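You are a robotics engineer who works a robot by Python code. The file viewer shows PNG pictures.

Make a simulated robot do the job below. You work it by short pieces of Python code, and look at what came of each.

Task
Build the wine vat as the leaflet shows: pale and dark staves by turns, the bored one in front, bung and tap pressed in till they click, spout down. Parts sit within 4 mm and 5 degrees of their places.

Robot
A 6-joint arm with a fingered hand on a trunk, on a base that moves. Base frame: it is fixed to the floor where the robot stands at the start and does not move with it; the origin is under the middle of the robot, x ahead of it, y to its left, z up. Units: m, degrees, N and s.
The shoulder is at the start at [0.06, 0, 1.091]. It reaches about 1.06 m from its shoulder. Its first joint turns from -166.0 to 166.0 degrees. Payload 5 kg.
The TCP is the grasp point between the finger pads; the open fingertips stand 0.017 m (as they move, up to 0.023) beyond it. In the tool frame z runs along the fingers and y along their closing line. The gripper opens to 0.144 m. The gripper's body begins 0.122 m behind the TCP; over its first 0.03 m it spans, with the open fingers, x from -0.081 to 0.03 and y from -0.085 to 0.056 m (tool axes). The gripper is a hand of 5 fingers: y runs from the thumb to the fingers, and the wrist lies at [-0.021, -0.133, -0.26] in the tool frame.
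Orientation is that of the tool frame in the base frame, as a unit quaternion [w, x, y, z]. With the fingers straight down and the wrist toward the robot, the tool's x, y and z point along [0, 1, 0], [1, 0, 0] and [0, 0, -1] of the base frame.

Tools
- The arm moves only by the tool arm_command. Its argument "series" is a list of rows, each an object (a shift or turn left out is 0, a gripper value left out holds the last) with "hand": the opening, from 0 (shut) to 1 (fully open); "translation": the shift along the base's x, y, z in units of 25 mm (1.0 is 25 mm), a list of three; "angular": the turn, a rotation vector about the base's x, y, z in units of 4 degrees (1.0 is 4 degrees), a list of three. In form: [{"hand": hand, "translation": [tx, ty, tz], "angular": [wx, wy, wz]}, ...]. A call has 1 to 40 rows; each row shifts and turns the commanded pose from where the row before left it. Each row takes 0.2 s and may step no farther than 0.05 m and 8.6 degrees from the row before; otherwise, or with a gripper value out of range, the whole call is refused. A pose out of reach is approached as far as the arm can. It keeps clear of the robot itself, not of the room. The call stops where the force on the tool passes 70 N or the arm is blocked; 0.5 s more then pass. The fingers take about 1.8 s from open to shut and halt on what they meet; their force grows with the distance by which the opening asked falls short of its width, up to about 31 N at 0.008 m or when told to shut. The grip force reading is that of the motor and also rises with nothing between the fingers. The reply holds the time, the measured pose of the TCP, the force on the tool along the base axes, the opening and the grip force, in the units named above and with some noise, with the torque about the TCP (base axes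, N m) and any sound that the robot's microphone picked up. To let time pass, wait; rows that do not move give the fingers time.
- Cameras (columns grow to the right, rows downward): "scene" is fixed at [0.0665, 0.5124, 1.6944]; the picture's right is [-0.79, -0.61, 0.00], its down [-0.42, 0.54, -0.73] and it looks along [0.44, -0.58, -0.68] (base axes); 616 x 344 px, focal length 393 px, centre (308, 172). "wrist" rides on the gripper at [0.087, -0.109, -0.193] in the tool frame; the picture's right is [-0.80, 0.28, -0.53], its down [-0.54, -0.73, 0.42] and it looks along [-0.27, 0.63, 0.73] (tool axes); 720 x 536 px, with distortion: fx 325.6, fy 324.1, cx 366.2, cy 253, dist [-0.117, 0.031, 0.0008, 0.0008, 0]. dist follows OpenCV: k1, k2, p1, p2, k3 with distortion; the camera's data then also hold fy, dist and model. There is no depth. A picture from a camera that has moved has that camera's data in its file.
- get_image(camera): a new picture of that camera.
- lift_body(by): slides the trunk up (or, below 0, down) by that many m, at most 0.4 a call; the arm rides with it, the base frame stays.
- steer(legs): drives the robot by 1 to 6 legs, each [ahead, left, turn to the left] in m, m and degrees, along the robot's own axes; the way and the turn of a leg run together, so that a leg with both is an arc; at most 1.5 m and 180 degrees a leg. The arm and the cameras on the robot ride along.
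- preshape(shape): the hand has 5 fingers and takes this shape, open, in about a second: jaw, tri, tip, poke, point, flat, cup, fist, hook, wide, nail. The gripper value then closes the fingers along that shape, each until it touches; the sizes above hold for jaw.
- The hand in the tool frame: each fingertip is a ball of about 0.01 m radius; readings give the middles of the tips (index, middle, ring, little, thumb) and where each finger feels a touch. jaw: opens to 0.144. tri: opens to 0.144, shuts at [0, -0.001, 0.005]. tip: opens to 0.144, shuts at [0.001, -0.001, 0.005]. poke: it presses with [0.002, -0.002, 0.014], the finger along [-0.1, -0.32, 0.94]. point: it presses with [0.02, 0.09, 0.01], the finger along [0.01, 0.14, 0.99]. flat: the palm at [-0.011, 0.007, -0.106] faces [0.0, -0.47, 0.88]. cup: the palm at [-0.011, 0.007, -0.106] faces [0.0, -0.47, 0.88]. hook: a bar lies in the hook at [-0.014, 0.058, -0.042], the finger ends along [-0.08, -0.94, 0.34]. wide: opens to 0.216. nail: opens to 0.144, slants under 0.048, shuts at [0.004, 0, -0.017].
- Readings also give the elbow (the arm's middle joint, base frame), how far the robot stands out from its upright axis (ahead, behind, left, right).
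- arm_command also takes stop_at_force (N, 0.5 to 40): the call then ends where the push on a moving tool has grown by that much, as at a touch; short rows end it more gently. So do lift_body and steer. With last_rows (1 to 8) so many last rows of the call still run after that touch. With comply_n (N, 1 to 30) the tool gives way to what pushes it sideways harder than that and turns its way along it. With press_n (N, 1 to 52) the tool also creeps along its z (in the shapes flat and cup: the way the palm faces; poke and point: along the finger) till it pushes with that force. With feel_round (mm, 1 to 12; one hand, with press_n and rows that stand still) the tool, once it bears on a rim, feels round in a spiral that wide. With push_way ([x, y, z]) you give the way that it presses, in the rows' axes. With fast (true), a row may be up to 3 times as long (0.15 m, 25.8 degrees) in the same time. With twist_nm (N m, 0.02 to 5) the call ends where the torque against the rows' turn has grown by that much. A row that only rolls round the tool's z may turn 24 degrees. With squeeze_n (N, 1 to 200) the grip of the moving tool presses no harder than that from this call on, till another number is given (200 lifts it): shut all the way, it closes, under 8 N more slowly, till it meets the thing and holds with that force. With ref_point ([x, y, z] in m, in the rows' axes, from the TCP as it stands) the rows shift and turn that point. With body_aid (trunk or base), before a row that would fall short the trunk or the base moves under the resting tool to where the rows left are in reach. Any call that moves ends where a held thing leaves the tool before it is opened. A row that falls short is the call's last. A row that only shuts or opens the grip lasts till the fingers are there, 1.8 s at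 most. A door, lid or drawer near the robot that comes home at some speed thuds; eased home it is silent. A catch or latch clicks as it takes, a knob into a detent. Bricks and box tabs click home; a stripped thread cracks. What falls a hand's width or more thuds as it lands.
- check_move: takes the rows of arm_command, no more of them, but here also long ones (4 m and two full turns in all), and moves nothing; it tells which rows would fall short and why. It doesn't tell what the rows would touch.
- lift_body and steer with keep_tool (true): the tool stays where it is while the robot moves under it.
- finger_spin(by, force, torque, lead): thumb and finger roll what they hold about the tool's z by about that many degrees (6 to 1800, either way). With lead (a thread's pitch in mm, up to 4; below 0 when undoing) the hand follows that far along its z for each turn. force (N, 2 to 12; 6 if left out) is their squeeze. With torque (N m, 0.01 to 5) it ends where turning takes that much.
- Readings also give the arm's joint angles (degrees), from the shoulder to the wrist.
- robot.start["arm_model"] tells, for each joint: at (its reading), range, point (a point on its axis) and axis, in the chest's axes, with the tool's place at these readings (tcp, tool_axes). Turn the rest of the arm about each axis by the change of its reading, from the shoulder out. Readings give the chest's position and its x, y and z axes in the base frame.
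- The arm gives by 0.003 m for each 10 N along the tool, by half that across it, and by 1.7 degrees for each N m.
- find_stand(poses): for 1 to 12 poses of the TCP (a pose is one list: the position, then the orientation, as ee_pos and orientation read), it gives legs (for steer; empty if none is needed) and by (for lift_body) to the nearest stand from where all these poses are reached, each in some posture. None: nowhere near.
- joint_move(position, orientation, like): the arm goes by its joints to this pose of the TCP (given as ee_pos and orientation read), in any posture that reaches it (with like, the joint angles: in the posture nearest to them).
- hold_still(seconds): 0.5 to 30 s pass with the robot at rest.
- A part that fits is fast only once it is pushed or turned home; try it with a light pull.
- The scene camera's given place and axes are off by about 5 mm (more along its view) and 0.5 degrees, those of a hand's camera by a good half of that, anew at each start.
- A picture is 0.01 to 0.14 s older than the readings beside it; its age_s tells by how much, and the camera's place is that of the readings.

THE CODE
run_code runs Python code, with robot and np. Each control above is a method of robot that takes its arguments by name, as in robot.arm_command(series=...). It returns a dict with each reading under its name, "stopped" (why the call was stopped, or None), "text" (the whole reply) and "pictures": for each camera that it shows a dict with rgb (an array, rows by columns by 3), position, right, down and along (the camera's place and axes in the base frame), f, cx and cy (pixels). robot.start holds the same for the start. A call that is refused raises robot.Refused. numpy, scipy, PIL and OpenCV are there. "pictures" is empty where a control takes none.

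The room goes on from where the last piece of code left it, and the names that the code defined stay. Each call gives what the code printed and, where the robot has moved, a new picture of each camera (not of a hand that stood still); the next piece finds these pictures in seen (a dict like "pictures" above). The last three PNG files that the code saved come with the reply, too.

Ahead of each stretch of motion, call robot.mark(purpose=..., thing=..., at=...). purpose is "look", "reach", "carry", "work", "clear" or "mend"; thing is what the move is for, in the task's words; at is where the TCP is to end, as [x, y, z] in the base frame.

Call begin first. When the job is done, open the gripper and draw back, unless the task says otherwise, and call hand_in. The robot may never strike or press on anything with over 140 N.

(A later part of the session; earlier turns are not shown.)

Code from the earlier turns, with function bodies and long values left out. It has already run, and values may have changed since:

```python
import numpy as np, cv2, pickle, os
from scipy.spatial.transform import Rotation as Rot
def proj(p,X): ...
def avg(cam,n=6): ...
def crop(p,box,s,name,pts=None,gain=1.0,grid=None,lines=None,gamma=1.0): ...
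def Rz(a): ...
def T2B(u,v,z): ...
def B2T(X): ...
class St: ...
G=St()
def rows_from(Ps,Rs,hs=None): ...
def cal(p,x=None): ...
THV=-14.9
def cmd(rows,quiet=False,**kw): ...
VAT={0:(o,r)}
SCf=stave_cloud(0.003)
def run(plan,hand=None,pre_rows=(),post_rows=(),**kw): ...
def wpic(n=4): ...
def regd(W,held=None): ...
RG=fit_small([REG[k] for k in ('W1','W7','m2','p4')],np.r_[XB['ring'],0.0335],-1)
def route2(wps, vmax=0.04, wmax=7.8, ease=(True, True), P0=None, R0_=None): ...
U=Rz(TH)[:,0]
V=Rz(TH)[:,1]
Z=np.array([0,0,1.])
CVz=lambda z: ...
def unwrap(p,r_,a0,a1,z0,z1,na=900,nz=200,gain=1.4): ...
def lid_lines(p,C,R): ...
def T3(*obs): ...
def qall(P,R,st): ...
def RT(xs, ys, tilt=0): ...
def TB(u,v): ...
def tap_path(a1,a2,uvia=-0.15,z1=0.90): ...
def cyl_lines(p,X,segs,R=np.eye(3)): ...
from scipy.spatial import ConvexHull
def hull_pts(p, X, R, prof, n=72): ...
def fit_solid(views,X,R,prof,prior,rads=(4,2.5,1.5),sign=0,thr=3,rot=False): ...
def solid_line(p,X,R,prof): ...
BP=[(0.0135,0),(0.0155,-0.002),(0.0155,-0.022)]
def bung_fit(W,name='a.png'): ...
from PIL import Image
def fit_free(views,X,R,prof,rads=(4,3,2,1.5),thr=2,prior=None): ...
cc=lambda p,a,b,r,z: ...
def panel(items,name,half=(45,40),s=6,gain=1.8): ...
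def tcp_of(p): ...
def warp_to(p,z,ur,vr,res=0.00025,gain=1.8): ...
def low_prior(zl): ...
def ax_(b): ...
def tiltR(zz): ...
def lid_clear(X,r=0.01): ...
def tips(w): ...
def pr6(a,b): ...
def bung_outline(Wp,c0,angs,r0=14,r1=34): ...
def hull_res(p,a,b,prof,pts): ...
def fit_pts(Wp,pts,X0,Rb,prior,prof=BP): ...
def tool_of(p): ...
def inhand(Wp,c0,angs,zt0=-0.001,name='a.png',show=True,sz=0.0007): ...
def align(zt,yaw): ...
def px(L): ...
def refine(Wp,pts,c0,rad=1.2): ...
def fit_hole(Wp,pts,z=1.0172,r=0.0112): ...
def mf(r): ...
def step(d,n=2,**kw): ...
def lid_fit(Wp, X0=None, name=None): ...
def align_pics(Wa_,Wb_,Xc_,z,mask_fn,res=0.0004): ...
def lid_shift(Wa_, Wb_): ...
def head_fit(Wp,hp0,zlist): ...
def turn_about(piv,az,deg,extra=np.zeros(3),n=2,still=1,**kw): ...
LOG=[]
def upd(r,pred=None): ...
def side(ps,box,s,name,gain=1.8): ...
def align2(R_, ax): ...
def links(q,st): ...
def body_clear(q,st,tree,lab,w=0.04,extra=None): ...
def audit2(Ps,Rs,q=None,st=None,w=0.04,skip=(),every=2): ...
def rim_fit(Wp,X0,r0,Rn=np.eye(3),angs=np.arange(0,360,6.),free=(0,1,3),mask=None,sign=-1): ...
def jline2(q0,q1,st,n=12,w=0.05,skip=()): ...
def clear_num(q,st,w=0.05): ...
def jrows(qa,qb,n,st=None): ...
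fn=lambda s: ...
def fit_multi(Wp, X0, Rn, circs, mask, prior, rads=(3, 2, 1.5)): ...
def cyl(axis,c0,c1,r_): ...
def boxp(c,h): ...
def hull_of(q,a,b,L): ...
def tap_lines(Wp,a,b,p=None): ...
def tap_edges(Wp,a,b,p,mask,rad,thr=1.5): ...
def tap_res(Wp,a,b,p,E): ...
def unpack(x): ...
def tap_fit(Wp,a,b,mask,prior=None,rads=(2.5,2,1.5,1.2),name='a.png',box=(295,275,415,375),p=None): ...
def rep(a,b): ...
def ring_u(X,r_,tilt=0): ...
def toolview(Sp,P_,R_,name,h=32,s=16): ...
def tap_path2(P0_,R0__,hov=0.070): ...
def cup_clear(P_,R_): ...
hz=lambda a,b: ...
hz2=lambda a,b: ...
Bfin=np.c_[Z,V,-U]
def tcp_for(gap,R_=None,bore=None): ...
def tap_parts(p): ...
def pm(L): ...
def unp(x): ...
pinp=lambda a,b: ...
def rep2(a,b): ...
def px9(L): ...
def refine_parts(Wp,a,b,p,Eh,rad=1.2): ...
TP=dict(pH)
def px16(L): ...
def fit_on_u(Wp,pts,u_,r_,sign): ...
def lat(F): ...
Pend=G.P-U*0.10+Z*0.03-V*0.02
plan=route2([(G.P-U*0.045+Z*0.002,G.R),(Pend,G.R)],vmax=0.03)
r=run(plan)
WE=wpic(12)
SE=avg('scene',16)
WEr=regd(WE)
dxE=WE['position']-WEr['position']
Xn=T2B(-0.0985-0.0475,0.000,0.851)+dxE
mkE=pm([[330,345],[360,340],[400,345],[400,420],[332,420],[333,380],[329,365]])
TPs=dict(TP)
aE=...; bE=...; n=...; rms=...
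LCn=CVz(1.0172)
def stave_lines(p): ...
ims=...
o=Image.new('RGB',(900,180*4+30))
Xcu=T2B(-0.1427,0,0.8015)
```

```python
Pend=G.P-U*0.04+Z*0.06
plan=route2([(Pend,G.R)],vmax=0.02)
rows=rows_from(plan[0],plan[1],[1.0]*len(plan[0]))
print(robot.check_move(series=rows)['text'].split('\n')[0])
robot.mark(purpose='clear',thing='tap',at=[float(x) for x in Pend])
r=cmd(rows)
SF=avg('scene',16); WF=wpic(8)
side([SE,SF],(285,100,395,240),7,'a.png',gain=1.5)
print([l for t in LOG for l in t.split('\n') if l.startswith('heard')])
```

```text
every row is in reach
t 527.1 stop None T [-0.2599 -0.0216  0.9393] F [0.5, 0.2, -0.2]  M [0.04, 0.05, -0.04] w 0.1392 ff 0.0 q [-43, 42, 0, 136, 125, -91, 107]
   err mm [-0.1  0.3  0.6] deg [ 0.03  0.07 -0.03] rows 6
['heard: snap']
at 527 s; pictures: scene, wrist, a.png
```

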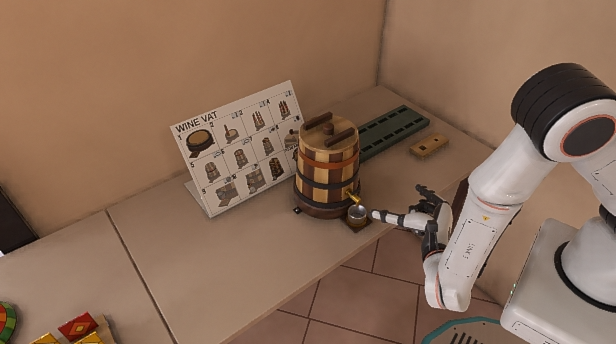

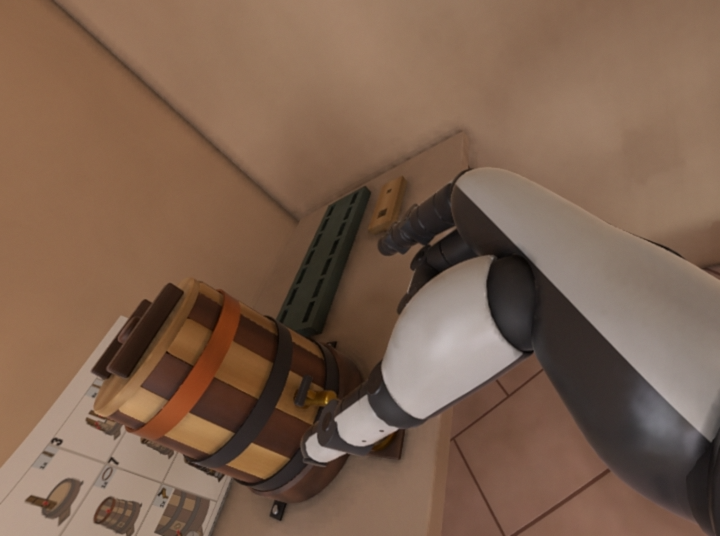

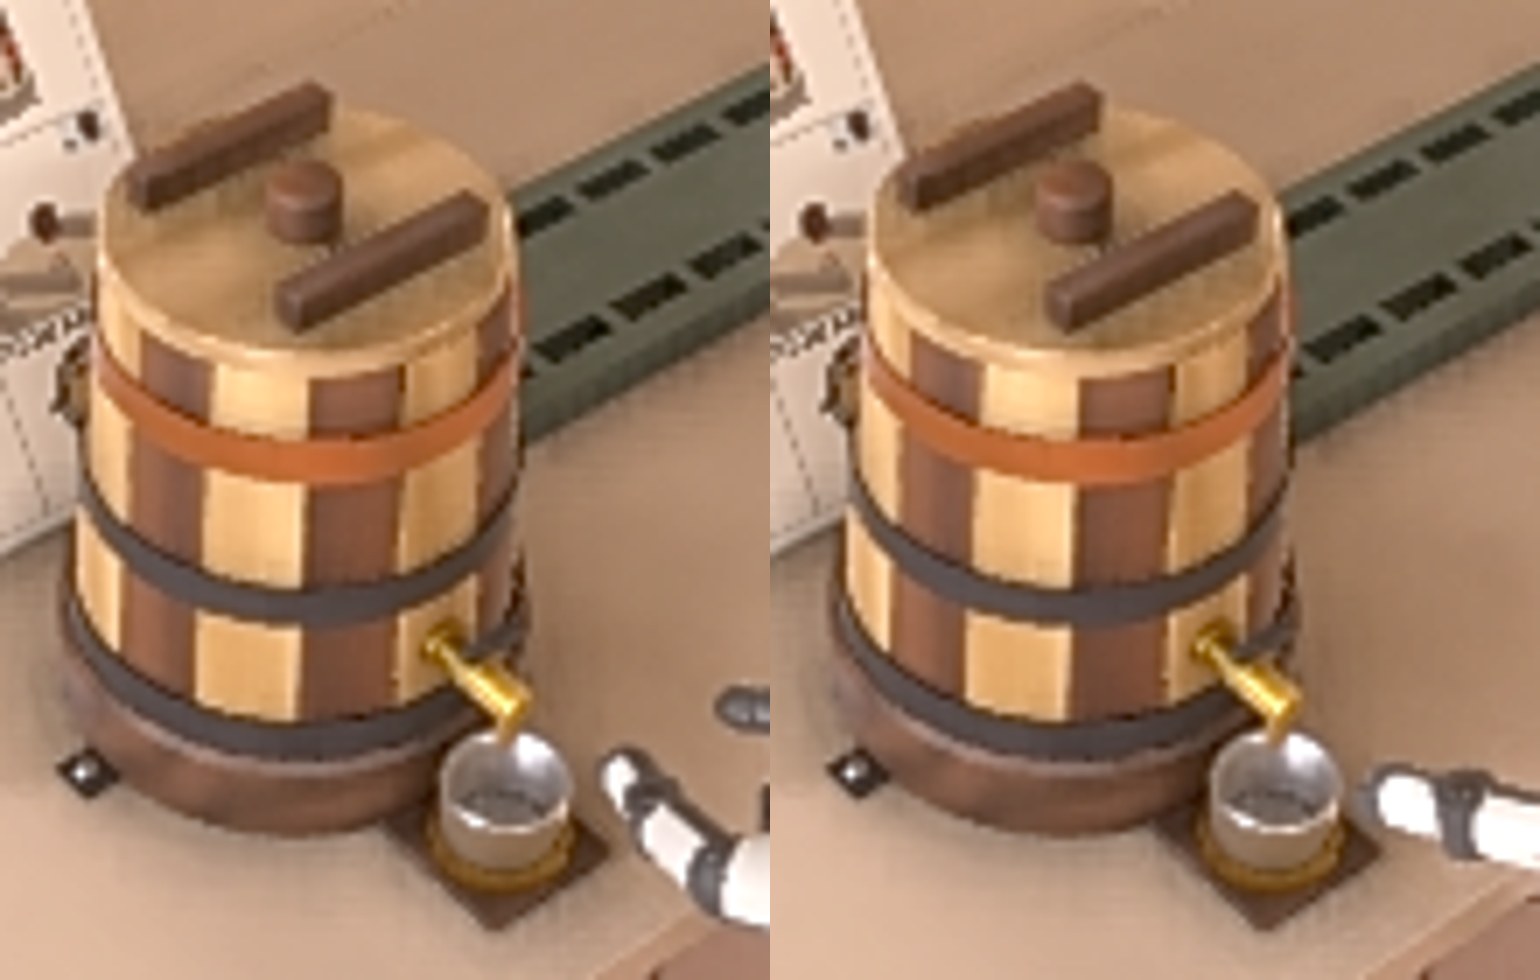

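Request:
hand_in()

```text
Handed in.
```

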